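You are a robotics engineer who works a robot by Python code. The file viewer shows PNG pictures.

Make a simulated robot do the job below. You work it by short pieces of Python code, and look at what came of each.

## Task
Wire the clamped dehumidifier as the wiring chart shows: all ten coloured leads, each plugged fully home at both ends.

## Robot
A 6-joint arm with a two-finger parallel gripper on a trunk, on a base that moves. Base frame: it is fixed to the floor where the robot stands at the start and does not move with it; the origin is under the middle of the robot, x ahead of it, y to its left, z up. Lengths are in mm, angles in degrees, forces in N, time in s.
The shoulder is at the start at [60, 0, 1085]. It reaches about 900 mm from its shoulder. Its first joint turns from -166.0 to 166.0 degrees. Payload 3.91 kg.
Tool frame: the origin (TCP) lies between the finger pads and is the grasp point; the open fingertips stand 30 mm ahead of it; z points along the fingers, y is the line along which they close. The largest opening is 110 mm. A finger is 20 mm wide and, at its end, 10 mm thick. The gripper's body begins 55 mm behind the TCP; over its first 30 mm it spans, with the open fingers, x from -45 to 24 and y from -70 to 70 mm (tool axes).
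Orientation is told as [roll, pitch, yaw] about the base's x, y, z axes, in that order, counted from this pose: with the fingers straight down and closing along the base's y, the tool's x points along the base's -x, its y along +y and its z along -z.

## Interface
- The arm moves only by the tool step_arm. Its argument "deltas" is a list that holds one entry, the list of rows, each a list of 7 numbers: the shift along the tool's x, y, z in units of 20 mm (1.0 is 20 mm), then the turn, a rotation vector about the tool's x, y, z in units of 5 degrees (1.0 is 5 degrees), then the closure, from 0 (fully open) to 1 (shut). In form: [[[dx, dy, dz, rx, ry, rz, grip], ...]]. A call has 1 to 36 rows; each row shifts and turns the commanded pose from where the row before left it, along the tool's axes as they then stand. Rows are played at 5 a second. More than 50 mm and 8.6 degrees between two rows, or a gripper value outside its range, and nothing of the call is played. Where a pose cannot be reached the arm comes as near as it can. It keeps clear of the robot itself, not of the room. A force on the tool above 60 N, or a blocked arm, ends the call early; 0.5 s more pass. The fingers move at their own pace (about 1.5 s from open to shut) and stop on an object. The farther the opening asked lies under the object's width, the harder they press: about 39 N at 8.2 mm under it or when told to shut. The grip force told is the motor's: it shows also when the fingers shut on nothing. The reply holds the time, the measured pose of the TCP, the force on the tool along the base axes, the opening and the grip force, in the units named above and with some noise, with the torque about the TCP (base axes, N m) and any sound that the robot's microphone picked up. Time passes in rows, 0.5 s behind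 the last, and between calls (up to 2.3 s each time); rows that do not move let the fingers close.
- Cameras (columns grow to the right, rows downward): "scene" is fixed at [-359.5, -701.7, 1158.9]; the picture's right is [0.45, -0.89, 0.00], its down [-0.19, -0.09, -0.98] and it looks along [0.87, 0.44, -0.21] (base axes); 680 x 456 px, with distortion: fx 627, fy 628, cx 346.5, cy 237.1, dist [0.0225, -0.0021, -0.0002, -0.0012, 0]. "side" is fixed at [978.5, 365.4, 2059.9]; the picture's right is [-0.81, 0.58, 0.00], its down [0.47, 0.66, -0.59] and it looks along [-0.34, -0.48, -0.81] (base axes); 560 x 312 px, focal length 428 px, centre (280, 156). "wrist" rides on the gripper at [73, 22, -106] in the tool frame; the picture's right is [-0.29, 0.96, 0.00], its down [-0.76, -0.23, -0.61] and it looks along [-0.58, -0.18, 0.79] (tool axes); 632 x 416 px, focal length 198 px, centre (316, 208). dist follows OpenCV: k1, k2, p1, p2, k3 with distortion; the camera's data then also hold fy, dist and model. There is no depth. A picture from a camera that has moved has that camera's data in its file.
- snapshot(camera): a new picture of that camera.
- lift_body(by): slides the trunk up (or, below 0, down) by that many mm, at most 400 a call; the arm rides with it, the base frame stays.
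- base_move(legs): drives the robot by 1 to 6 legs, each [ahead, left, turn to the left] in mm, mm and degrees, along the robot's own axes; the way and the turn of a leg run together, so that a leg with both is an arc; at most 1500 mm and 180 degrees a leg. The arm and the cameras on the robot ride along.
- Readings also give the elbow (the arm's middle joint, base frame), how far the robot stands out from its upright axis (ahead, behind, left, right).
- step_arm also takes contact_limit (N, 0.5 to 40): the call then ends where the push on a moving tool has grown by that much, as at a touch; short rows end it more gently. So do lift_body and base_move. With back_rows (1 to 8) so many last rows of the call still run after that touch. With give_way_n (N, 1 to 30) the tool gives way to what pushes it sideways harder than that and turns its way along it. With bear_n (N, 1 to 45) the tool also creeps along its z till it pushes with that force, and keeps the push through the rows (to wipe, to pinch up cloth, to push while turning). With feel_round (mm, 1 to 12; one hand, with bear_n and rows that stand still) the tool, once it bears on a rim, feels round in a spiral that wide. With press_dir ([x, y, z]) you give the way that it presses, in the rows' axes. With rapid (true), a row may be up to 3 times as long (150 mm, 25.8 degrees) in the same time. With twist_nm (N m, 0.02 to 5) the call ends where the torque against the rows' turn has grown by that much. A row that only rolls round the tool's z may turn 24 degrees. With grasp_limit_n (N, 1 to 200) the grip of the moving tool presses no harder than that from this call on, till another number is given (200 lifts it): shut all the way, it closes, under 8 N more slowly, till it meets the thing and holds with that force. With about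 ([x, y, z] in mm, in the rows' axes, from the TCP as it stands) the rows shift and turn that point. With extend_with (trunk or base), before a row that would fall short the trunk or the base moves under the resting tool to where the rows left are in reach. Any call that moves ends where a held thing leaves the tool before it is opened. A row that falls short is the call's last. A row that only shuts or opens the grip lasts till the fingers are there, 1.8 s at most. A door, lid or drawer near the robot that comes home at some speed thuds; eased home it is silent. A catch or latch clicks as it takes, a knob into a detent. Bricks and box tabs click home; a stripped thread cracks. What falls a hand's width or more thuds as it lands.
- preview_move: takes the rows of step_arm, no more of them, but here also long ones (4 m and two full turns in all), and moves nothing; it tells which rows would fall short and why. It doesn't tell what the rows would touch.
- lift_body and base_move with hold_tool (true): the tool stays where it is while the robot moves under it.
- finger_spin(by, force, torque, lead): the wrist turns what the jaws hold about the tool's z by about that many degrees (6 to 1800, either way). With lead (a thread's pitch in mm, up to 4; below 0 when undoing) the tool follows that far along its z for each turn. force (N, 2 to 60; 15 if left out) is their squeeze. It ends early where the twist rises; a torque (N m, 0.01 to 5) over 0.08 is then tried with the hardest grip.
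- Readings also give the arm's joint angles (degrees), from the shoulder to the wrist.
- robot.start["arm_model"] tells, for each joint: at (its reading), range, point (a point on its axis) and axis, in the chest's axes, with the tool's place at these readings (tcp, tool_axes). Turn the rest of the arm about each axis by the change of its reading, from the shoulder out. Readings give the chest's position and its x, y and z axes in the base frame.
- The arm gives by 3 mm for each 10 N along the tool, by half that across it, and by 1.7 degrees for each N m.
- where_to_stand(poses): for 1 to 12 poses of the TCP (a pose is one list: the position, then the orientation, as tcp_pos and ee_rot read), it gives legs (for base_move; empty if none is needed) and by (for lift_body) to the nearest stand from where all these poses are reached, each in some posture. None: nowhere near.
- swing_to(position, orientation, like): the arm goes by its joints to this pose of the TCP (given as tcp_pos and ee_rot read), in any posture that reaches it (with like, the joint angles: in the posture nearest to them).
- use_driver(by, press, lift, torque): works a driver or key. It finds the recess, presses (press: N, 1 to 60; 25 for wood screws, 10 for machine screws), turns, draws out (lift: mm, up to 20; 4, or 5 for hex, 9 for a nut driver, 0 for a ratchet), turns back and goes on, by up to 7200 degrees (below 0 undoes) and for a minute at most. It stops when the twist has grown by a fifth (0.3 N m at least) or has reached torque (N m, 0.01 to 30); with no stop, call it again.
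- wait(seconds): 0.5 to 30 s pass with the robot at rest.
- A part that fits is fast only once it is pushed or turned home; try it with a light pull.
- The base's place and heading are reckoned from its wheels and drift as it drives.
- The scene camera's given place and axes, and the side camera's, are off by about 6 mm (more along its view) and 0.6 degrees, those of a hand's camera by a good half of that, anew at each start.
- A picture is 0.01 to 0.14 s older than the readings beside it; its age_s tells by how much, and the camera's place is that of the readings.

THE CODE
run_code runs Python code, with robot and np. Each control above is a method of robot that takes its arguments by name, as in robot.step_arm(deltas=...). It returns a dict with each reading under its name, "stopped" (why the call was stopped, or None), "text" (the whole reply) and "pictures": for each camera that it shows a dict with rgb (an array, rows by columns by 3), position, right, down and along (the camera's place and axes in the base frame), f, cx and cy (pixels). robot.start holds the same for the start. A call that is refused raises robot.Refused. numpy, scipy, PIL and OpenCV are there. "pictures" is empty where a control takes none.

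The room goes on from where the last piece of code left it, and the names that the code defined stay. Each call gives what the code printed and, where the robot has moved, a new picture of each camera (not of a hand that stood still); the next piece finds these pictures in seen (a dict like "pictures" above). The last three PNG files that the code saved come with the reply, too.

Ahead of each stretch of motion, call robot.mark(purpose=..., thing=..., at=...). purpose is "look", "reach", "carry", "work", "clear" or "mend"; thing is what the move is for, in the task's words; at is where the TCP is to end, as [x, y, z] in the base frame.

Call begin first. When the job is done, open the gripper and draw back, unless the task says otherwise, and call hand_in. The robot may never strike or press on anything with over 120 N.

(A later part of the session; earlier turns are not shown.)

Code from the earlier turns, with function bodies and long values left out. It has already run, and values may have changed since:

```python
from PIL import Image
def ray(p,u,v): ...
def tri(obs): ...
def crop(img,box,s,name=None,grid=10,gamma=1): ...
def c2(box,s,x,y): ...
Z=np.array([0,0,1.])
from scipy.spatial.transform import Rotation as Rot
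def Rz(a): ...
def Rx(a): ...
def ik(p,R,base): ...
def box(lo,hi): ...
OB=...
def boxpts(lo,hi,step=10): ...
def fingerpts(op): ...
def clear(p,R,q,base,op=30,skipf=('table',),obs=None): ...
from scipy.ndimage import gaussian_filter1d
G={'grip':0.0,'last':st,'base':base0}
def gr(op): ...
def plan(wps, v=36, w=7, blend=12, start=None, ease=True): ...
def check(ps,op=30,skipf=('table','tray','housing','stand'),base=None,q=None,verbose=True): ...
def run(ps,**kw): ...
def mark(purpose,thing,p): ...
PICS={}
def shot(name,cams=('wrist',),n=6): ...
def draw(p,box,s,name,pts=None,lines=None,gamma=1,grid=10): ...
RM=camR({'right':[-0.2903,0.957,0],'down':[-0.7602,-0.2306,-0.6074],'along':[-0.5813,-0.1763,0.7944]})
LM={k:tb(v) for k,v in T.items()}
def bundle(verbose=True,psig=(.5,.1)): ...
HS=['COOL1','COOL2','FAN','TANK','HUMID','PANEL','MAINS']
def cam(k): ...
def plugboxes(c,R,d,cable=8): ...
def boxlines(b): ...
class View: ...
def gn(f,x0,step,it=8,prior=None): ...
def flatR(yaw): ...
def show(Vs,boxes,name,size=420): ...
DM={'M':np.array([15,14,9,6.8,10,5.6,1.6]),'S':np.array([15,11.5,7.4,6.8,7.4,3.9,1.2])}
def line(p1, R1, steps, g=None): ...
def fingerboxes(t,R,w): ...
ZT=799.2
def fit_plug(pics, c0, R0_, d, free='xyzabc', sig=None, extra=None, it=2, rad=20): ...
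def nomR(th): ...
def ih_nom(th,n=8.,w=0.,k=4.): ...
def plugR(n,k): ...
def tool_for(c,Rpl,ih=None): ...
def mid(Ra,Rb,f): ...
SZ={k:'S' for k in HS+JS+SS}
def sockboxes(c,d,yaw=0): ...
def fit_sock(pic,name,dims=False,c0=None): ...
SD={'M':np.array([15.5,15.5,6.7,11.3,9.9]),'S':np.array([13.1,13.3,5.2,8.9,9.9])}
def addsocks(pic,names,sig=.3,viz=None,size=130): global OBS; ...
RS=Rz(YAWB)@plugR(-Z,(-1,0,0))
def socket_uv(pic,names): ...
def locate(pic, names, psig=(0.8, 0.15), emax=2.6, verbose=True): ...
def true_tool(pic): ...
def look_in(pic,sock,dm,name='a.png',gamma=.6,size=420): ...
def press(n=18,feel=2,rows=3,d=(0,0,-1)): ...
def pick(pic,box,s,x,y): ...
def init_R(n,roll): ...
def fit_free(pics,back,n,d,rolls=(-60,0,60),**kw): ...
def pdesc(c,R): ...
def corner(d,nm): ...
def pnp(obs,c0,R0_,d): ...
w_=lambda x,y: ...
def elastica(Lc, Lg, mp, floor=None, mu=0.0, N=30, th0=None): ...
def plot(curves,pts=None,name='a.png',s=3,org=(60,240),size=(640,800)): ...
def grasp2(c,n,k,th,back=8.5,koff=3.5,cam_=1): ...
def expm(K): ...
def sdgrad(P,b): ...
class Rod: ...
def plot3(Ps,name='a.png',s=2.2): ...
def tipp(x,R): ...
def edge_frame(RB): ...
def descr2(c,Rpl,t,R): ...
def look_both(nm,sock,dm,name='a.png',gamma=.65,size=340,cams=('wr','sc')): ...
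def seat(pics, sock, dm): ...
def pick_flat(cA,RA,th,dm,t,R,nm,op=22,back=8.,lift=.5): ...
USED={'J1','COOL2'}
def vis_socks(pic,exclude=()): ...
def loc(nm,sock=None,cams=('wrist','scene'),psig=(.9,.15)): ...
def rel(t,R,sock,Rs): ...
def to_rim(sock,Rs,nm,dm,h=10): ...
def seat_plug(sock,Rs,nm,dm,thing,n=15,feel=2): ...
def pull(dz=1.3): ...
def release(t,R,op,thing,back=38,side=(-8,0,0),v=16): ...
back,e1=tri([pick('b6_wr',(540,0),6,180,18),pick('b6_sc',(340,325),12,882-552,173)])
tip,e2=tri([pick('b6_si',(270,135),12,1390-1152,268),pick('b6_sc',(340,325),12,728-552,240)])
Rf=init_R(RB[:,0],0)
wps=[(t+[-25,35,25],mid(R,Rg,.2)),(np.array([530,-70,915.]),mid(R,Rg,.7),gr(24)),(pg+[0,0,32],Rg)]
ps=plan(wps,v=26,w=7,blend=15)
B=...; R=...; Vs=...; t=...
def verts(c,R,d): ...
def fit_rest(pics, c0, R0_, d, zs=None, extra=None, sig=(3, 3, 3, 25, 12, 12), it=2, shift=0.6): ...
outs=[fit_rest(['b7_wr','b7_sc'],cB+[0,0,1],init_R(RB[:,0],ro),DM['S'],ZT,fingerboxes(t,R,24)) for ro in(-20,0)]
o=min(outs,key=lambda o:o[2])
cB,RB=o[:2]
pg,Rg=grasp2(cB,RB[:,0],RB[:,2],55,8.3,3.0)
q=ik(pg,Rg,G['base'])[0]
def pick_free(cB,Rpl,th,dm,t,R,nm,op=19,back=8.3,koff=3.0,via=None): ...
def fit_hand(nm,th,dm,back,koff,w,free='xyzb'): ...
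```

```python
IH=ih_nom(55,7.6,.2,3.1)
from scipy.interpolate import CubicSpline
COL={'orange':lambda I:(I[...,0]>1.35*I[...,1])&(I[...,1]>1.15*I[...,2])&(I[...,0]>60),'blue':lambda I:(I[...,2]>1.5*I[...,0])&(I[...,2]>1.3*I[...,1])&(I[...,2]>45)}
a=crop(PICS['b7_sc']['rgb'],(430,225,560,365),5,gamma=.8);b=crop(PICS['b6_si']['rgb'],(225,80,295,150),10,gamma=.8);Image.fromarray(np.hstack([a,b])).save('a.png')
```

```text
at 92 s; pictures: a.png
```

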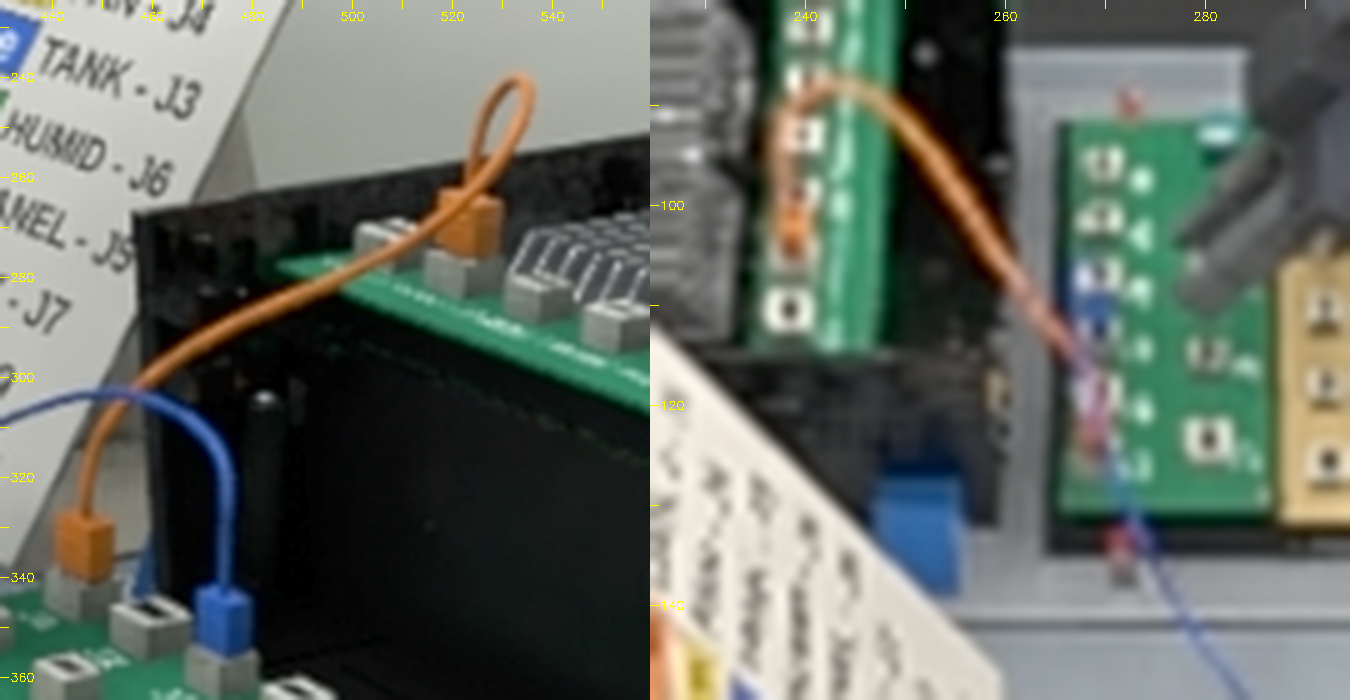

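```python
def trace(pa,A,pb,B,n=14):
    # A,B: pixel polylines of the same cable in two pictures, same direction; monotone matching by ray distance
    def dense(P,m):
        P=np.array(P,float);s=np.r_[0,np.cumsum(np.linalg.norm(np.diff(P,axis=0),axis=1))];return CubicSpline(s,P)(np.linspace(0,s[-1],m))
    A=dense(A,70);B=dense(B,70);ra=[ray(pa,*x) for x in A];rb=[ray(pb,*x) for x in B]
    oa,ob_=ra[0][0],rb[0][0];da_=np.array([x[1] for x in ra]);db_=np.array([x[1] for x in rb])
    N=np.cross(da_[:,None],db_[None]);C=np.abs(N@(ob_-oa))/np.linalg.norm(N,axis=2)
    D=np.full(C.shape,1e9);D[0,0]=C[0,0]
    for i in range(70):
        for j in range(70):
            if i or j: D[i,j]=C[i,j]+min(D[i-1,j]+.3 if i else 1e9,D[i,j-1]+.3 if j else 1e9,D[i-1,j-1] if i and j else 1e9)
    i=j=69;M=[(i,j)]
    while i or j:
        i,j=min([(a,b) for a,b in((i-1,j-1),(i-1,j),(i,j-1)) if a>=0 and b>=0],key=lambda x:D[x]);M.append((i,j))
    P=np.array([tri([(pa,*A[i]),(pb,*B[j])])[0] for i,j in M[::-1]]);P=gaussian_filter1d(P,1.5,axis=0,mode='nearest')
    s=np.r_[0,np.cumsum(np.linalg.norm(np.diff(P,axis=0),axis=1))];return np.stack([np.interp(np.linspace(0,s[-1],n),s,P[:,k]) for k in range(3)],1),s[-1]
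A=[c2((430,225),5,x,y) for x,y in[(86,515),(95,455),(130,395),(200,345),(300,295),(400,245),(470,192),(515,140),(530,98),(518,77),(495,90),(478,130),(470,190)]]
B=[c2((225,80),10,x-650,y) for x,y in[(1090,425),(1090,390),(1065,345),(1010,275),(950,190),(895,115),(840,86),(795,100),(778,150),(790,215)]]
Po,L=trace(cam('b7_sc'),A,cam('b6_si'),B);print(L);print(Po)
```

```text
231.70858049534561
[[ 615.6 -139.1  855. ]
 [ 616.3 -142.2  872.4]
 [ 623.5 -146.3  888.1]
 [ 634.  -154.4  900. ]
 [ 645.  -164.2  909.9]
 [ 655.5 -175.1  919.3]
 [ 665.4 -186.5  928.8]
 [ 675.1 -196.9  939.4]
 [ 686.5 -203.2  951.5]
 [ 700.2 -202.6  962.6]
 [ 712.3 -192.8  970.8]
 [ 721.3 -178.1  969.8]
 [ 722.5 -167.4  956.5]
 [ 721.  -166.3  938.9]]
at 92 s; pictures: none, as the robot has not moved
```

```python
G['cmd']=true_tool('b8_wr');t,R=G['cmd'];c,Rr=t+R@IH[0],R@IH[1]
wps=[tool_for(c+[2,-3,22],Rr),tool_for([565,-60,870],mid(Rr,RS,.35)),tool_for([610,-120,930],mid(Rr,RS,.7)),tool_for([648,-175,950],mid(Rr,RS,.95)),tool_for([690,-232,950],RS),tool_for(LM['TANK']+[0,-3,25],RS)]
ps=plan(wps,v=21,w=6,blend=12)
if check(ps,op=11,skipf=('table','stand')):
    mark('carry','blue lead',wps[-1][0]);r=run(ps,)
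    t,R=loc('b9','TANK',('wrist','scene','side'));rel(t,R,'TANK',RS);G['cmd']=(t,R);print(vis_socks('b9_wr'))
    draw(cam('b9_wr'),(230,120,410,240),6,'a.png',[LM[k] for k in HS],gamma=.7);crop(PICS['b9_sc']['rgb'],(420,170,620,370),4,'b.png')
```

```text
rows 20 margin 44 maxjump 7 clear (17.8, 'finger-housing', 19) qend [ 61.5  58.7  54.9  24.5  36.7 -41.5]
t 96.3 tcp [ 698.3 -225.   972.2] err [ 0.3 -0.1  2.1] 0.23 F [0.5 0.3 0.3] w 11.0 39.6 stop None ["joints allow a turn about the tool's z of: [210.0, -130.0]"]
pose error [-0.44, 0.22, -0.46, 0.03, 0.01, 0.02] n 4 rms px 0.15
TANK plug - socket [-0.86, -3.61, 26.08] [ 0.1  0.  -0.1]
['COOL1', 'FAN', 'TANK', 'HUMID', 'PANEL', 'MAINS']
at 96 s; pictures: scene, wrist, side, a.png, b.png
```

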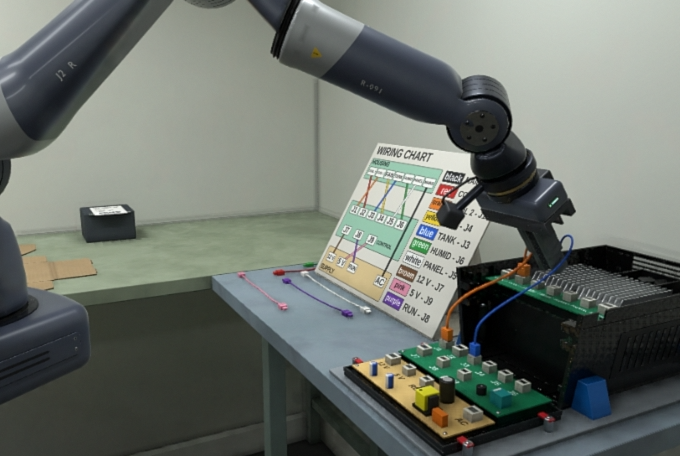

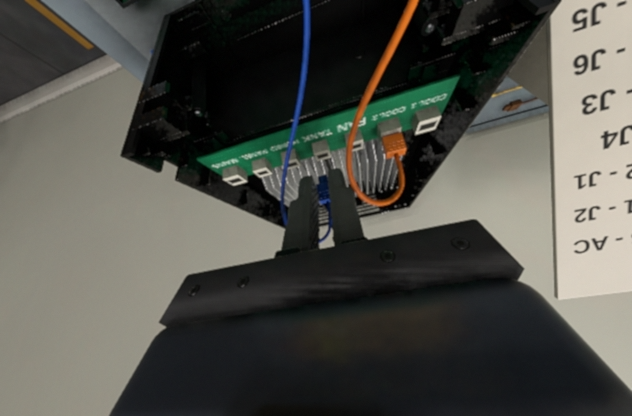

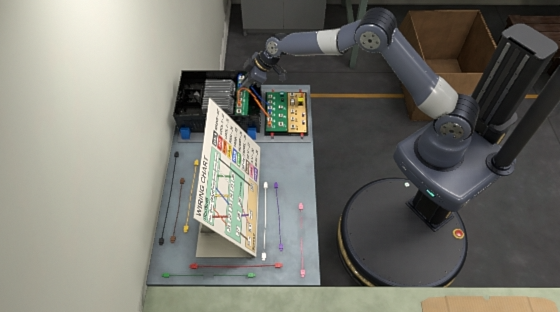

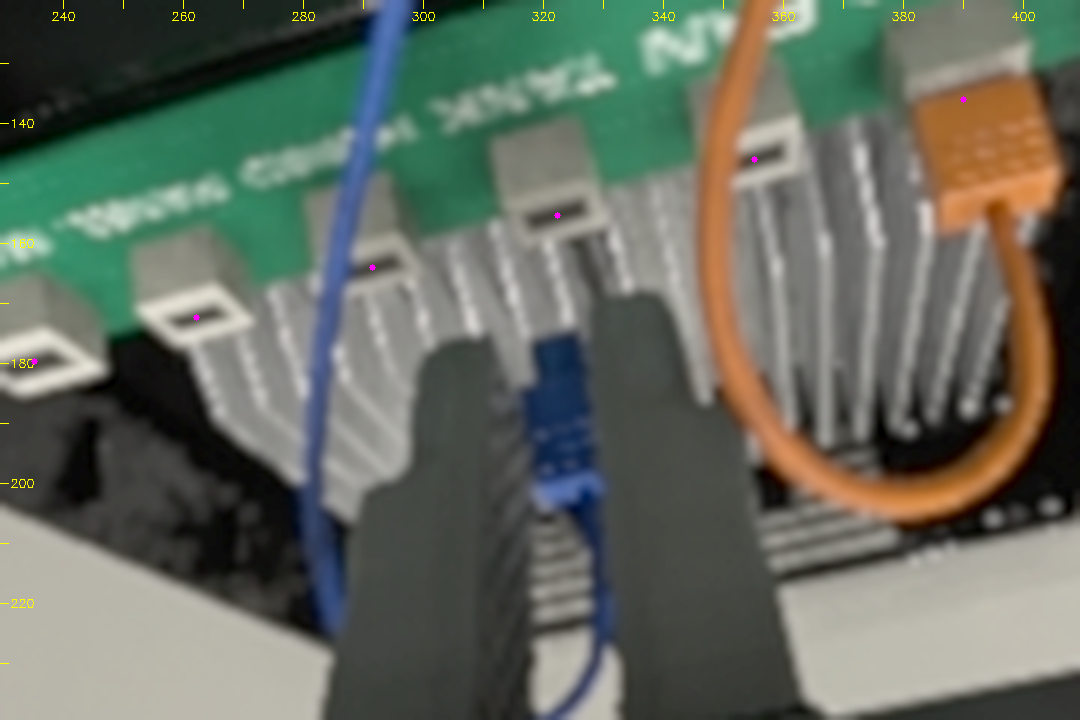

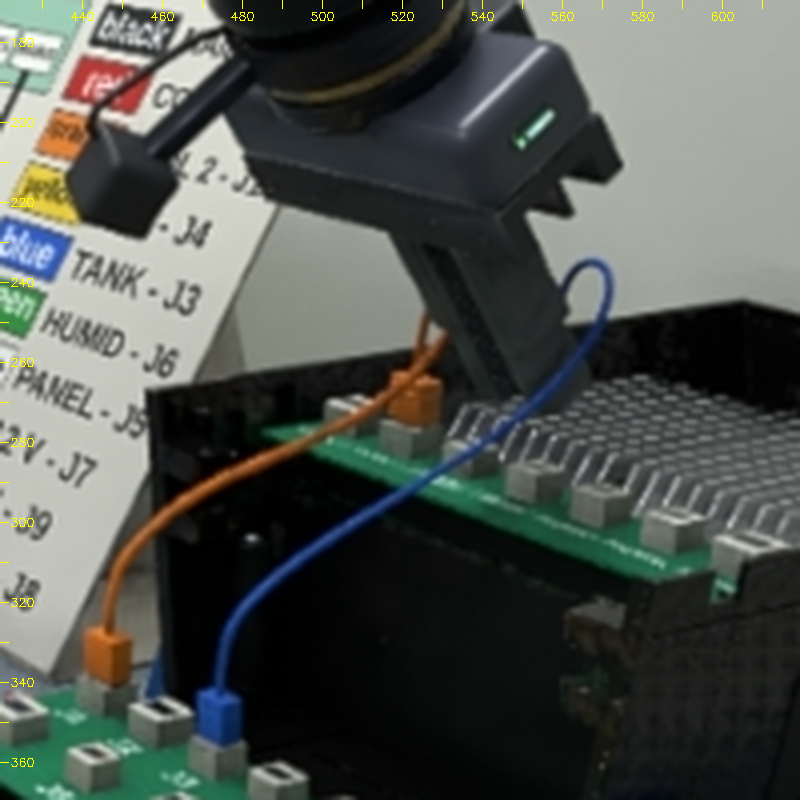

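```python
addsocks('b9_wr',['COOL1','TANK','PANEL','MAINS'],viz='b.png')
ks=bundle(verbose=False,psig=(.8,.12))
for k in HS: print(k,np.round(LM[k],2).tolist(),end='; ')
G['cmd']=true_tool('b9_wr');rel(*G['cmd'],'TANK',RS)
to_rim('TANK',RS,'b10',DM['S'])
```

```text
COOL1 [0.0, -0.1] 1.4; TANK [0.2, 0.1] 1.7; PANEL [-0.1, 0.1] 1.5; MAINS [0.1, -0.3] 1.5; 
COOL1 [720.98, -138.49, 918.77]; COOL2 [720.86, -166.29, 918.79]; FAN [720.71, -194.32, 918.76]; TANK [720.25, -222.46, 918.74]; HUMID [720.15, -250.37, 918.77]; PANEL [719.92, -278.37, 918.72]; MAINS [719.41, -305.96, 918.76]; TANK plug - socket [-0.58, -3.49, 26.04] [ 0.1  0.  -0.1]
t 97.5 tcp [ 698.6 -222.4  954. ] err [ 0.7 -0.3 -1.2] 0.23 F [ 0.1 -0.9 -0.3] w 11.0 38.8 stop None ["joints allow a turn about the tool's z of: [210.0, -130.0]"]
pose error [-0.95, 0.42, -0.79, 0.05, 0.02, 0.0] n 3 rms px 0.1
TANK plug - socket [0.29, -0.1, 8.26] [ 0.  -0.  -0.2]
at 97 s; pictures: scene, wrist, side, b.png, a.png
```

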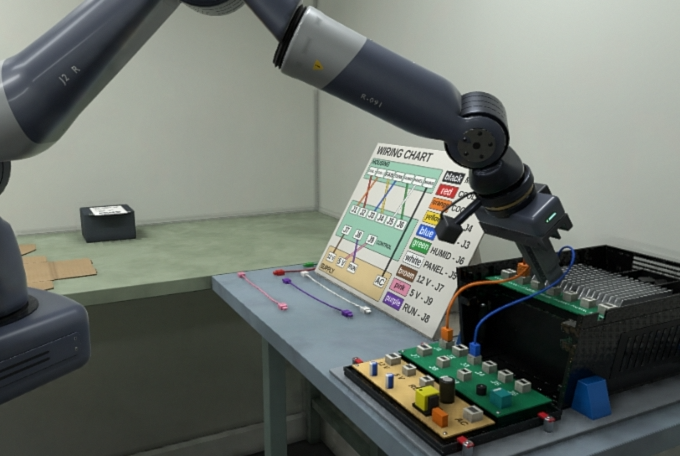

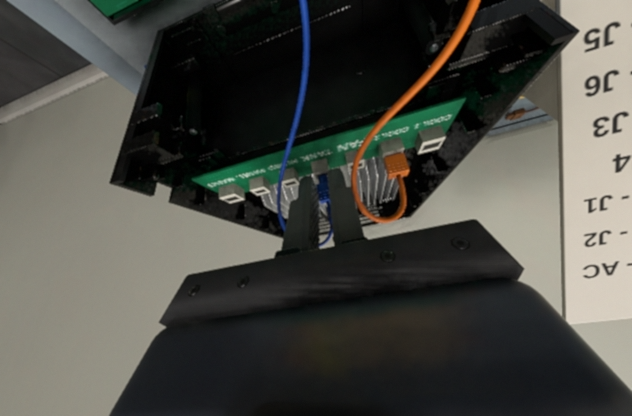

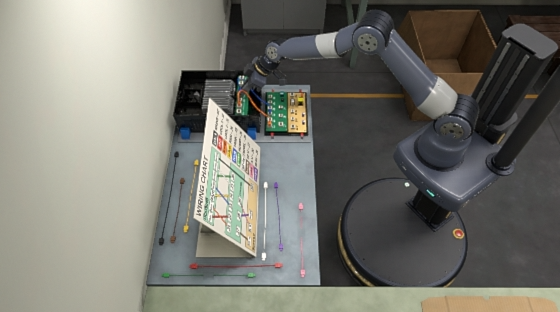

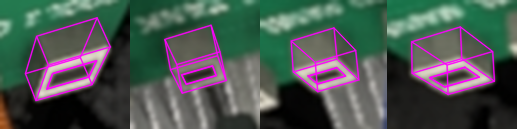

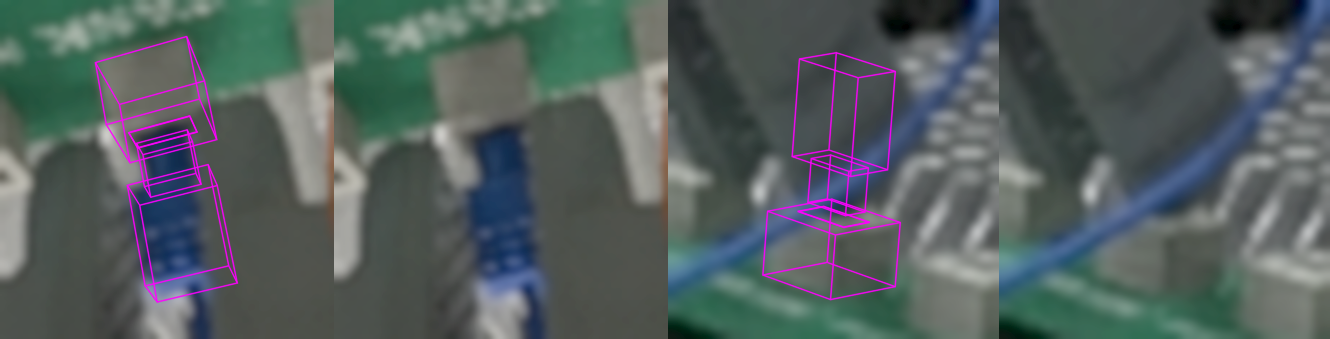

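```python
def seat_plug(sock,Rs,nm,dm,thing,n=15,feel=2):
    mark('work',thing,tool_for(LM[sock]+[0,0,0],Rs)[0])
    t,R=G['cmd'];h0=(t+R@IH[0]-LM[sock])[2];hs=[max(h0-.5,7.6),max(h0-1.2,7.3)]+[h for h in(7.6,6.7) if h<h0-1.5]+[6.0]
    r=run([tool_for(LM[sock]+[0,0,h],Rs)+(1.0,) for h in hs],contact_limit=4)
    r=press(n,feel);snap='snap' in r['text']
    t,R=loc(nm,sock);d=rel(t,R,sock,Rs);G['cmd']=(t,R);look_both(nm,sock,dm,'b.png');return snap,d
def pull(dz=2.2):
    p0,R=G['cmd'];g=G['grip'];r=run([(p0+[0,0,dz*f],R,g) for f in(.35,.7,1,1,1,1)]);G['pull']=dz
    f=r.get('mean force');print('pull force',f);return f
snap,d=seat_plug('TANK',RS,'b11',DM['S'],'blue lead')
if snap: f=pull()
```

```text
t 98.6 tcp [ 699.2 -222.8  953.4] err [ 1.2 -0.7  2.2] 0.53 F [ 0.4 -0.1  1.8] w 11.0 39.3 stop None ["joints allow a turn about the tool's z of: [210.0, -130.0]"]
t 101.6 tcp [ 697.4 -222.3  946. ] err [-0.5 -0.2 -5.2] 1.58 F [-1.6  0.1  3. ] w 11.0 38.7 stop stopped in row 3: it sank and bears again, or is held from two sides; the commanded pose is now the measured one ['mean force: [-0.59, 0.9, 7.23]', "joints allow a turn about the tool's z of: [220.0, -120.0]", 'the tool went since the first touch: [-0.6, 0.2, -6.1]', 'heard: snap', 'stopped in row 3: it sank and bears again, or is held from two sides; the commanded pose is now the measured one']
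pose error [0.14, 0.13, 0.16, -0.0, -0.0, 0.01] n 1 rms px 0.02
TANK plug - socket [0.67, -0.16, 1.38] [ 0.  -1.5  0.8]
t 102.8 tcp [ 697.6 -222.3  946.2] err [-0.3  0.2 -2. ] 0.32 F [-2.3  1.9 -2.7] w 11.0 38.8 stop None ['mean force: [-1.04, 1.99, -2.13]', "joints allow a turn about the tool's z of: [220.0, -120.0]"]
pull force [-1.04, 1.99, -2.13]
at 103 s; pictures: scene, wrist, side, b.png
```

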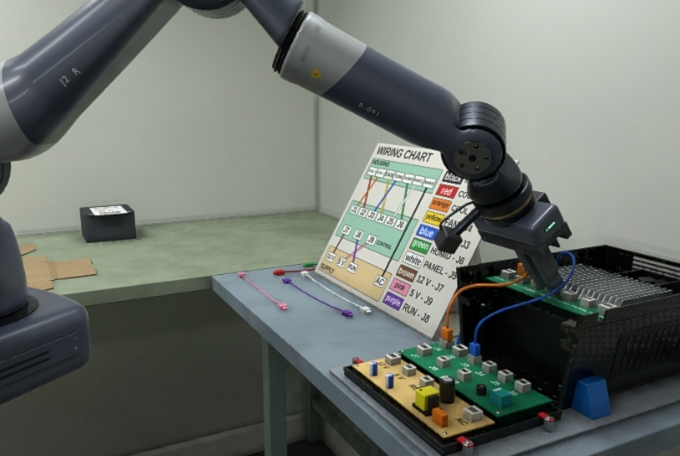

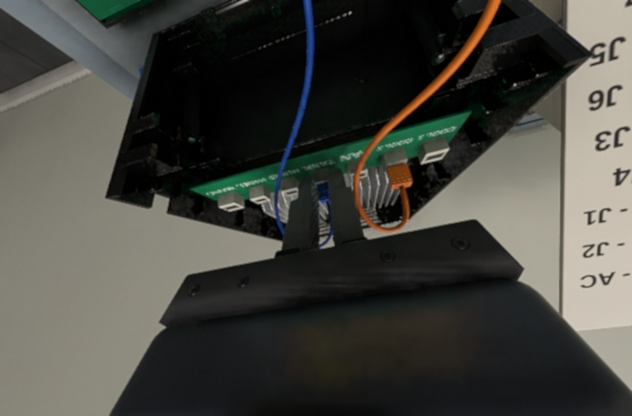

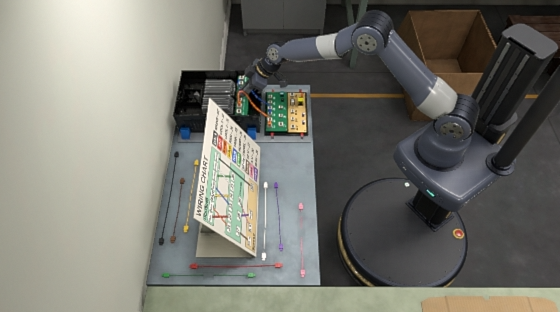

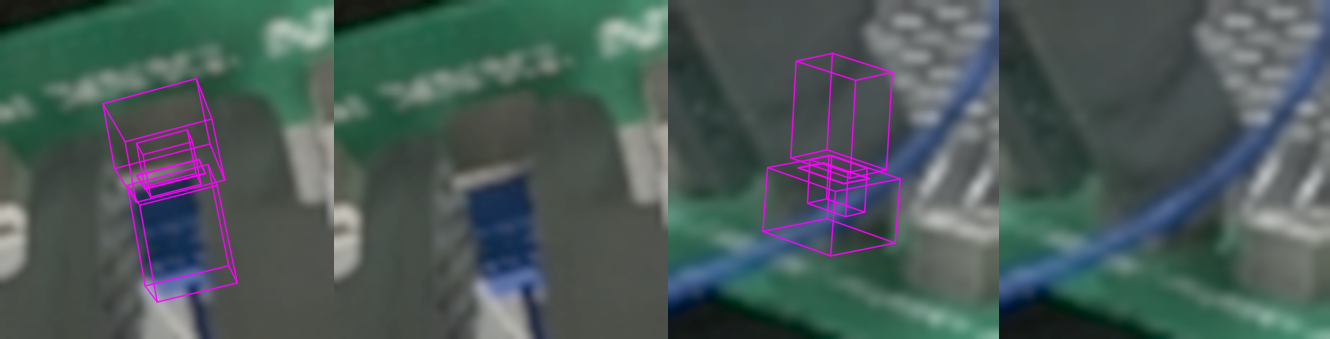

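```python
p=shot('b12',('wrist','scene'),n=16)
a=crop(p['rgb'],(375,140,425,200),11,gamma=.8);b=crop(PICS['b9_wr']['rgb'],(368,110,418,170),11,gamma=.8);c=crop(PICS['b7_sc']['rgb'],(436,320,460,350),22,gamma=.8)
Image.fromarray(np.hstack([a,b,c])).save('a.png')
# free fit of body length and gap
for pics,sock,dm in((['b9_wr','b7_sc'],'COOL2',DM['M']),(['b3_wr','b6_wr','b7_sc'],'J1',DM['M']),(['b6_wr','b7_sc'],'J3',DM['S'])):
    Vs=[View(cam(k),LM[sock]+[0,0,6],18,ss=5) for k in pics]
    bx=lambda x:plugboxes(LM[sock]+x[:3],RS,np.r_[x[3:6],dm[3:]])+sockboxes(LM[sock],SD[SZ[sock]])
    x=np.r_[0,0,.5,dm[:3]]
    for j in range(2):
        for v in Vs: v.setmask(bx(x),2,2)
        x,e=gn(lambda x:np.concatenate([v.res(bx(x)) for v in Vs]),x,[.3]*6,8)
    print(sock,np.round(x,2).tolist(),e)
for pics,c0,yaw,dm in((['o3_wr','o2_wr'],[533.5,100.9,803.5],-92,DM['M']),(['b1_wr','o3_wr'],[488,72.8,803],-91,DM['S'])):
  for k in pics:
    v=View(cam(k),np.array(c0)+[0,4,0],18,ss=5)
    bx=lambda x:plugboxes(np.r_[x[:2],ZT+dm[2]/2],Rz(x[2]),np.r_[x[3],x[4],dm[2],x[5],x[6],dm[5:]]);x=np.r_[c0[:2],yaw,dm[0],dm[1],dm[3],dm[4]]
    for j in range(2): v.setmask(bx(x),2,2);x,e=gn(lambda x:v.res(bx(x)),x,[.3,.3,1.5,.3,.3,.3,.3],8)
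    print(k,np.round(x,2).tolist(),e)
```

```text
COOL2 [0.18, -0.08, 2.14, 13.68, 14.33, 10.51] 2.5756995947641443
J1 [-0.0, 0.48, 2.23, 13.62, 14.3, 10.65] 1.58890500779538
J3 [-0.25, -0.28, 1.24, 13.72, 12.03, 8.11] 1.6071150385883264
o3_wr [533.0, 101.42, -91.44, 15.03, 14.02, 6.46, 9.82] 1.23075345133718
o2_wr [533.9, 101.25, -91.79, 15.02, 14.01, 6.49, 9.77] 1.0255362663421692
b1_wr [487.74, 73.09, -90.48, 14.84, 11.41, 6.41, 7.28] 1.324515582346387
o3_wr [487.95, 73.43, -90.51, 14.76, 11.38, 6.41, 7.14] 1.0290159125725689
at 103 s; pictures: a.png
```

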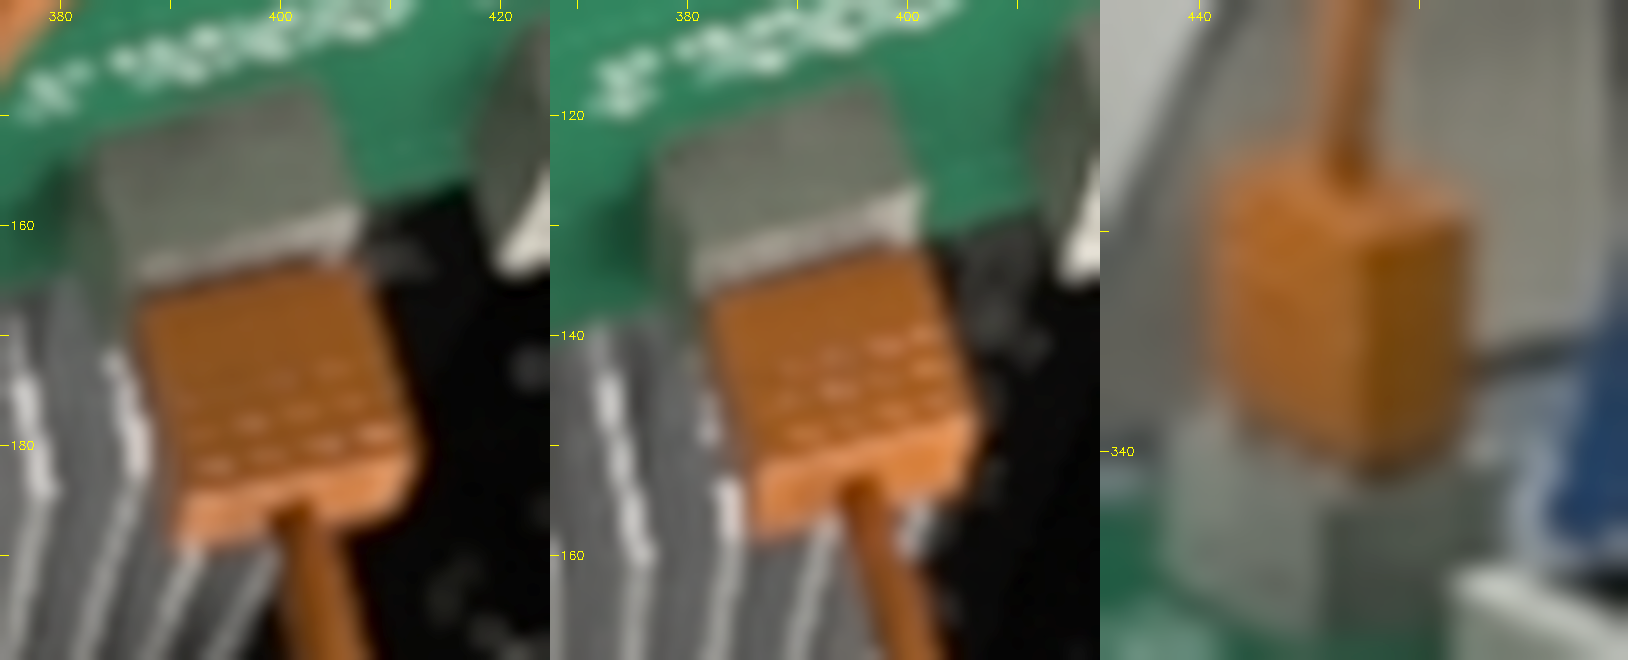

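```python
t,R=G['cmd'];t=t-[0,0,1.6]
release(t,R,18,'blue lead',back=50,side=(-5,0,6));USED.add('TANK')
t,R=loc('b13',None,('wrist','scene','side'));G['cmd']=(t,R)
print('seat',seat(['b13_wr'],'TANK',DM['S']),seat(['b13_sc'],'TANK',DM['S']),seat(['b13_sc'],'COOL2',DM['M']),seat(['b13_sc'],'J3',DM['S']),seat(['b13_sc'],'J1',DM['M']))
# hand outline
pw=cam('start_wr');t0,R0_=true_tool('start_wr')
for uv in((161,324),(523,277),(183,277),(478,221)):
    o,d=ray(pw,*uv);o=R0_.T@(o-t0);d=R0_.T@d;print(uv,'z=-55:',o+d*(-55-o[2])/d[2],' x=24:',o+d*(24-o[0])/d[0])
HB=[box((-22,-60,-110),(24,60,-55)),box((-45,-22,-110),(-22,22,-58))]
def handboxes(t,R): return [(t+R@c,h,R) for c,h,_ in HB]+[(t+R@(np.array([73,22,-106.])+RM@np.array([0,0,-15.])),np.array([14,14,14.]),R@RM)]
ims=[]
for k,bx_ in(('start',(180,0,340,170)),('b2',(215,185,345,335)),('o16',(440,120,580,270))):
    t0,R0_=true_tool(k+'_wr');ims.append(draw(cam(k+'_sc'),bx_,600/(bx_[3]-bx_[1]),None,lines=[l for b in handboxes(t0,R0_) for l in boxlines(b)],gamma=.7,grid=0)[:599])
Image.fromarray(np.hstack(ims)).save('a.png')
```

```text
t 105.1 tcp [ 663.7 -223.7  991.8] err [ 0.5 -0.9 -1. ] 0.28 F [-0.2 -0.  -0.3] w 17.8 0.0 stop None ["joints allow a turn about the tool's z of: [220.0, -120.0]"]
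pose error [-0.12, 0.23, -0.69, 0.08, 0.02, -0.02] n 4 rms px 0.1
seat -1.0 -0.25 1.0 0.0 1.25
(161, 324) z=-55: [ -15.  -103.2  -55. ]  x=24: [ 24.  -51.6 -75.7]
(523, 277) z=-55: [-19.5  80.8 -55. ]  x=24: [ 24.   52.7 -77. ]
(183, 277) z=-55: [ 21.1 -58.5 -55. ]  x=24: [ 24.  -54.5 -57.6]
(478, 221) z=-55: [ 20.6  56.6 -55. ]  x=24: [ 24.   54.3 -57.9]
at 105 s; pictures: scene, wrist, side, a.png
```

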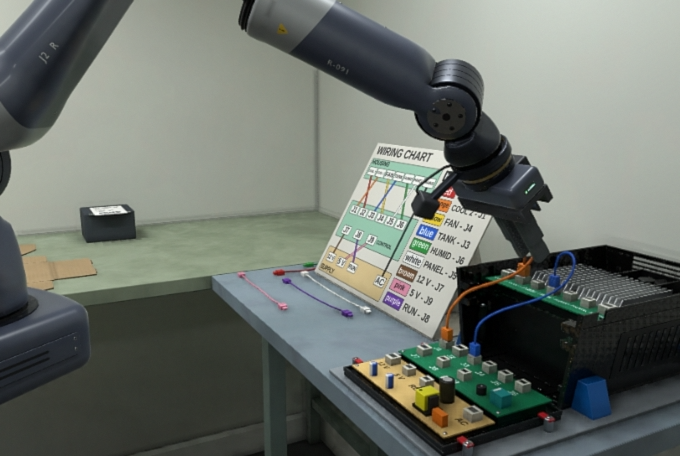

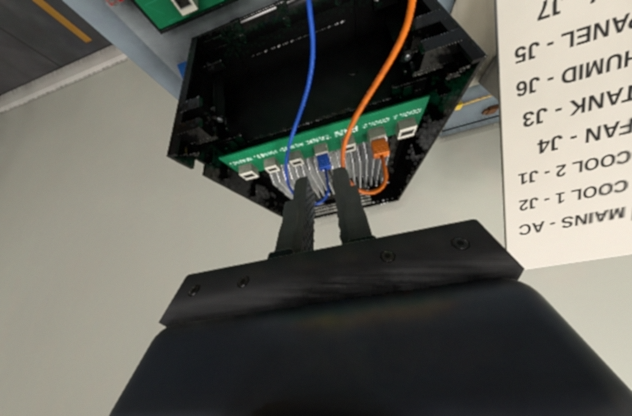

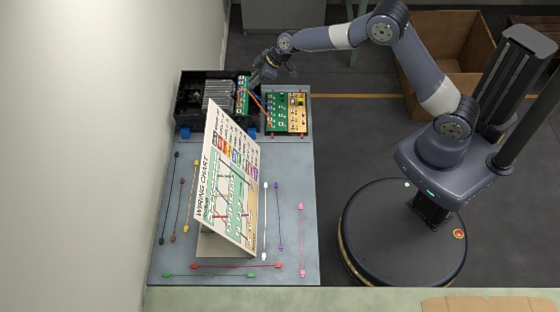

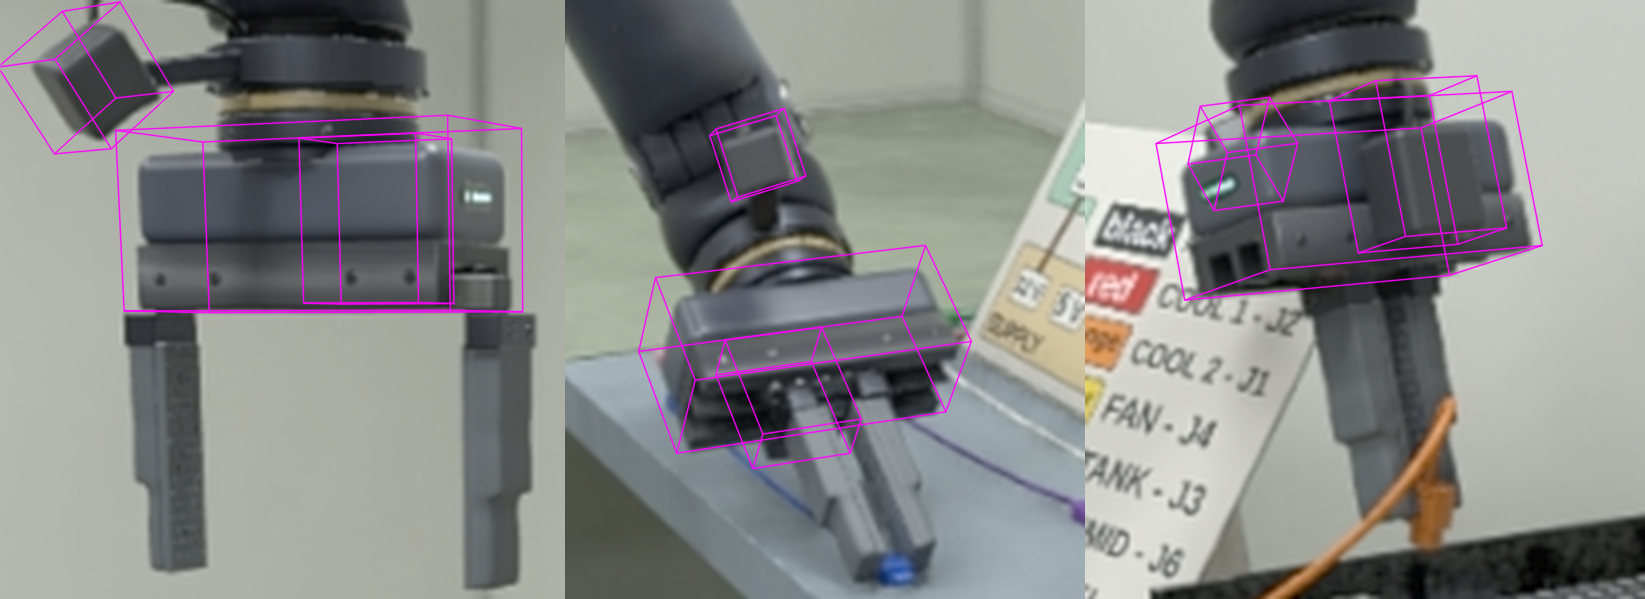

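```python
BODY=np.vstack([boxpts((-23,-56,-106),(24,56,-55),11),boxpts((-45,-16,-106),(-23,16,-58),11),boxpts((-13,-13,-28),(13,13,0),9)@RM.T+np.array([73,22,-106.]),
  np.array([[34*np.cos(a),34*np.sin(a),z] for a in np.arange(0,6.28,.5) for z in(-115,-130,-145)])])
C4=np.array([LM[k] for k in('chartBR','chartTR','chartTL','chartBL')]);print(C4)
def chartbox(C4,t=4):
    c=C4.mean(0);a=(C4[1]+C4[2]-C4[0]-C4[3])/2;b=(C4[2]+C4[3]-C4[0]-C4[1])/2;La,Lb=np.linalg.norm(a),np.linalg.norm(b);a/=La;b=b-a*(a@b);b/=np.linalg.norm(b);n=np.cross(a,b)
    if n[0]>0:n=-n
    return (c-n*t/2,np.array([La/2+2,Lb/2+1,t/2]),np.stack([a,b,n],1))
OB['chart']=chartbox(C4)
DM['S']=np.array([14.6,11.5,7.8,6.8,7.4,4.2,1.2]);DM['M']=np.array([14.6,14,9.8,7,10,5.8,1.6])
cw=np.array([626.2,93.3,ZT+3.9]);Rw=Rz(-90.6)
for th,ps_,ro in((47,5,3),(45,5,3),(45,4,2),(45,6,2),(50,7,3)):
    Rq=Rz(ps_)@Rw@Rx(ro);pg,Rg=grasp2(cw,Rq[:,0],Rq[:,2],th,10,2.6);q=ik(pg,Rg,G['base'])[0];print(th,ps_,ro,np.round(Rg[:,2],2).tolist(),clear(pg,Rg,q,G['base'],18,skipf=('table',)),(fingerpts(18)@Rg.T+pg)[:,2].min()-ZT)
```

```text
[[ 647.9  -62.4  804.4]
 [ 797.9  -63.9 1063.9]
 [ 801.2  356.2 1062.5]
 [ 652.5  355.7  804.6]]
47 5 3 [0.09, -0.73, -0.68] (np.float64(3.8976328845758204), 'body-chart') 0.30918004102215946
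45 5 3 [0.09, -0.7, -0.71] (np.float64(4.5739060269861085), 'finger-chart') 0.30918004102215946
45 4 2 [0.07, -0.7, -0.71] (np.float64(2.608226608878307), 'body-chart') 0.6384934124026813
45 6 2 [0.09, -0.7, -0.71] (np.float64(4.905246586971775), 'finger-chart') 0.6384934124026813
50 7 3 [0.12, -0.76, -0.64] (np.float64(4.699920093151063), 'body-chart') 0.30918004102215946
at 105 s; pictures: none, as the robot has not moved
```

```python
THW=46;Rq=Rz(6)@Rw@Rx(2);pg,Rg=grasp2(cw,Rq[:,0],Rq[:,2],THW,10,2.7)
t,R=G['cmd']
wps=[(np.array([610,-170,1010.]),mid(R,Rg,.15),gr(19)),(np.array([595,20,960.]),mid(R,Rg,.7)),(pg+[-8,0,55],Rg),(pg+[-1,0,22],Rg)]
ps=plan(wps,v=32,w=7,blend=22)
if check(ps,skipf=('stand',)):
    mark('reach','white lead',pg);r=run(ps);p=shot('w1',('wrist','scene'));t,R=true_tool('w1_wr')
    cA,RA,e,Vs,B=fit_plug(['w1_wr'],cw,Rw,DM['S'],free='xyc',extra=fingerboxes(t,R,19));pdesc(cA,RA)
    a=show(Vs,B[:2],None,400);b=draw(cam('w1_wr'),(150,60,390,300),400/240,None,lines=boxlines(OB['chart'])[:0]+[np.linspace(C4[0],C4[3],30)[:16]])[:399];Image.fromarray(np.hstack([a,b])).save('a.png')
```

```text
rows 20 margin 39 maxjump 7 clear (14.5, 'finger-chart', 19) qend [ 13.   74.5  50.7 -45.8  75.7 -51.7]
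t 109.9 tcp [623.  118.  853.6] err [1.  0.3 3.2] 0.33 F [ 0.2 -0.1  0.4] w 18.7 0.0 stop None ["joints allow a turn about the tool's z of: [220.0, -120.0]"]
shoulder [626.79, 93.76, 803.1] heading -90.1 dip -0.0 roll 0.0 k [0.0, 0.0, 1.0]
at 110 s; pictures: scene, wrist, side, a.png
```

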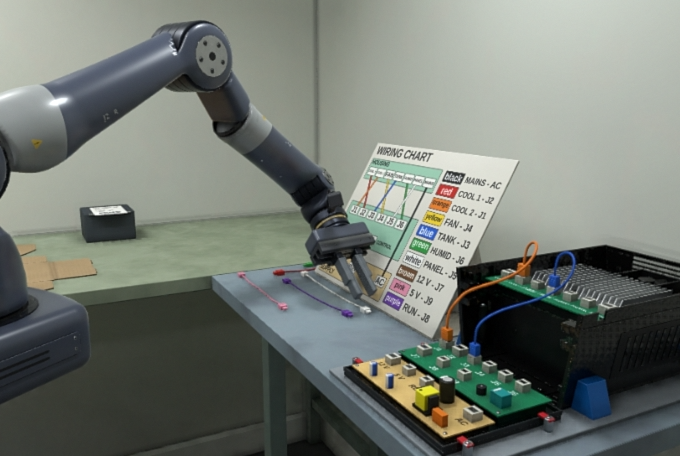

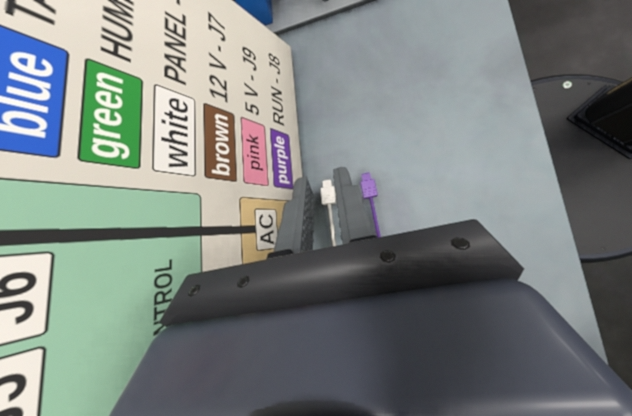

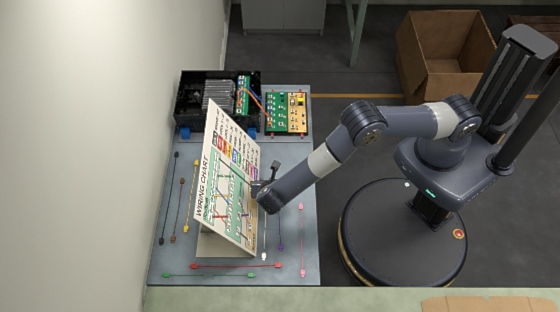

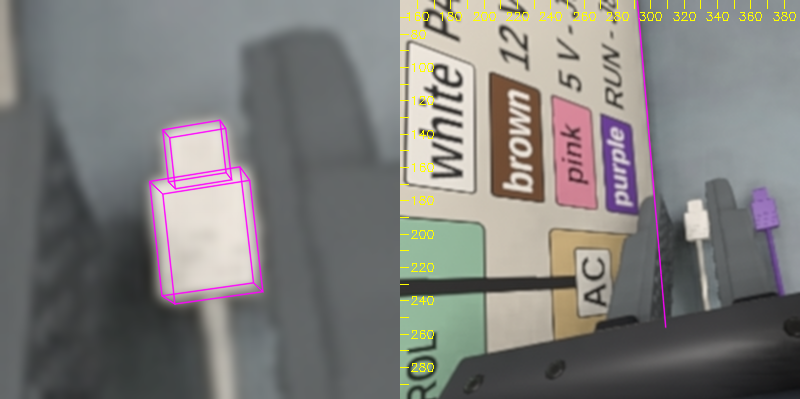

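```python
Rq=Rz(5.3)@RA@Rx(2)
pg,Rg=grasp2(cA+[-.3,0,0],Rq[:,0],Rq[:,2],THW,10,2.9);G['cmd']=(t,R)
ps=line(pg,Rg,[4,5,5,4,2.5,1.5,.8,.5],gr(18));check(ps,op=18,skipf=('table',))
r=run(ps+[ps[-1]],contact_limit=2)
p0,R_=G['cmd'];up=[0,0,.4] if r['stopped'] else [0,0,0]
r=run([(p0+up,R_,1.0)]*3)
ih=fit_hand('w2',THW,DM['S'],10,3.0,r['gripper_width'],free='xyzc')
```

```text
rows 8 margin 39 maxjump 1 clear (3.9, 'body-chart', 7) qend [ 13.1  77.3  48.9 -45.9  75.1 -50.8]
t 111.9 tcp [622.8 118.7 829.2] err [-0.6  0.5  1. ] 0.29 F [ 0.1 -0.1  0.5] w 18.7 0.1 stop None ["joints allow a turn about the tool's z of: [220.0, -120.0]"]
t 112.9 tcp [623.7 117.  828.4] err [ 0.3 -1.2  0.2] 0.4 F [-0.2 -0.5  0. ] w 11.0 39.2 stop None ['mean force: [0.11, 0.29, 0.28]', "joints allow a turn about the tool's z of: [220.0, -120.0]"]
fit [627.   93.7 802.6] 1.41
theta 46.0 shoulder from C1 [9.81, 0.31, 2.59] y in plug axes [-0.022, -1.0, 0.0]
at 113 s; pictures: scene, wrist, side, a.png
```

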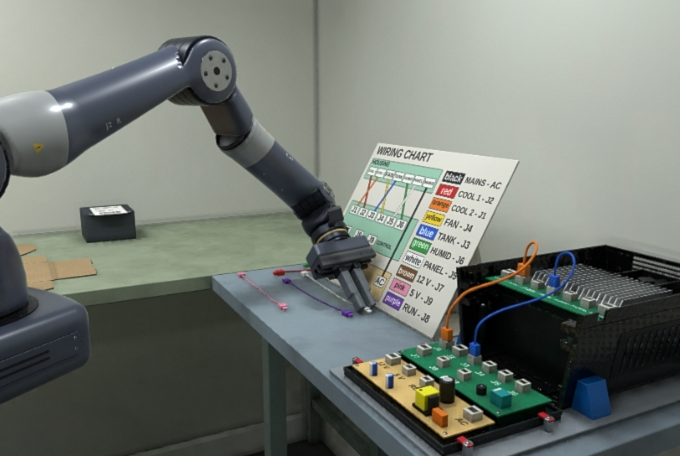

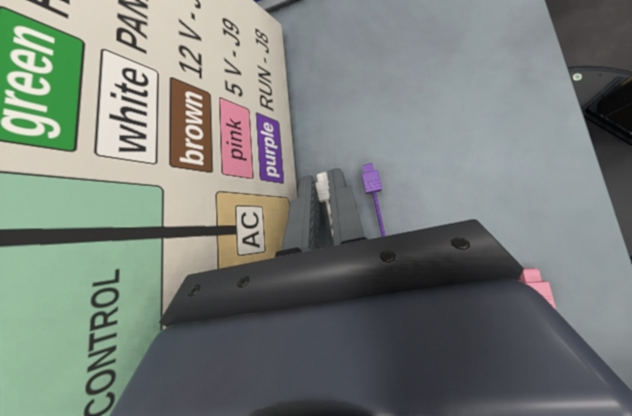

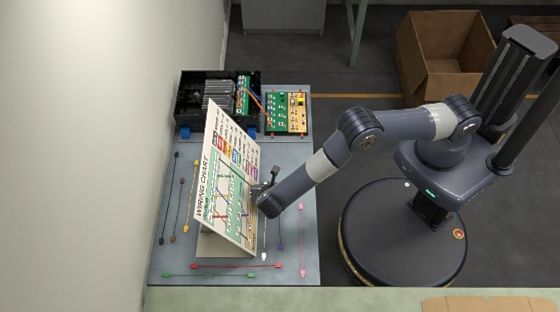

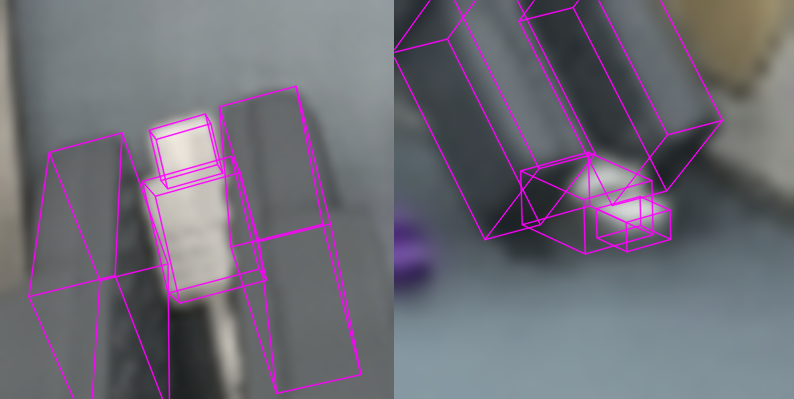

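```python
IH=ih_nom(46,9.8,0.2,2.8)
G['cmd']=true_tool('w2_wr');t,R=G['cmd'];c,Rr=t+R@IH[0],R@IH[1]
RN=Rz(-8)@plugR(-Z,(0,-1,0))
wps=[tool_for(c+[-3,-10,25],Rr),tool_for([615,5,862],mid(Rr,RN,.35)),tool_for([585,-65,885],mid(Rr,RN,.8)),tool_for([545,-135,888],RN),tool_for([560,-215,880],mid(RN,RS,.55)),tool_for([598,-250,866],RS),tool_for(LM['J5']+[0,0,21],RS)]
ps=plan(wps,v=24,w=7,blend=14)
if check(ps,op=11,skipf=('table','stand')):
    mark('carry','white lead',wps[-1][0]);r=run(ps)
    t,R=loc('w3','J5',('wrist','scene','side'));rel(t,R,'J5',RS);G['cmd']=(t,R)
    a=crop(PICS['w3_sc']['rgb'],(320,270,540,410),4.5);b=crop(PICS['w3_si']['rgb'],(250,85,320,190),6);Image.fromarray(np.hstack([a,b])).save('a.png')
```

```text
rows 30 margin 35 maxjump 9 clear (7.4, 'body-chart', 0) qend [  71.7   58.    80.7   82.9   24.2 -109.7]
t 119.8 tcp [ 588.6 -257.8  882.7] err [ 0.5 -1.1  0.1] 0.36 F [-0.1  1.   0.3] w 11.0 38.9 stop None ["joints allow a turn about the tool's z of: [280.0, -60.0]"]
pose error [0.03, 0.78, -1.02, -0.02, -0.03, 0.06] n 7 rms px 0.09
J5 plug - socket [-0.24, -0.69, 20.13] [ 0.3  0.2 -0.2]
at 120 s; pictures: scene, wrist, side, a.png
```

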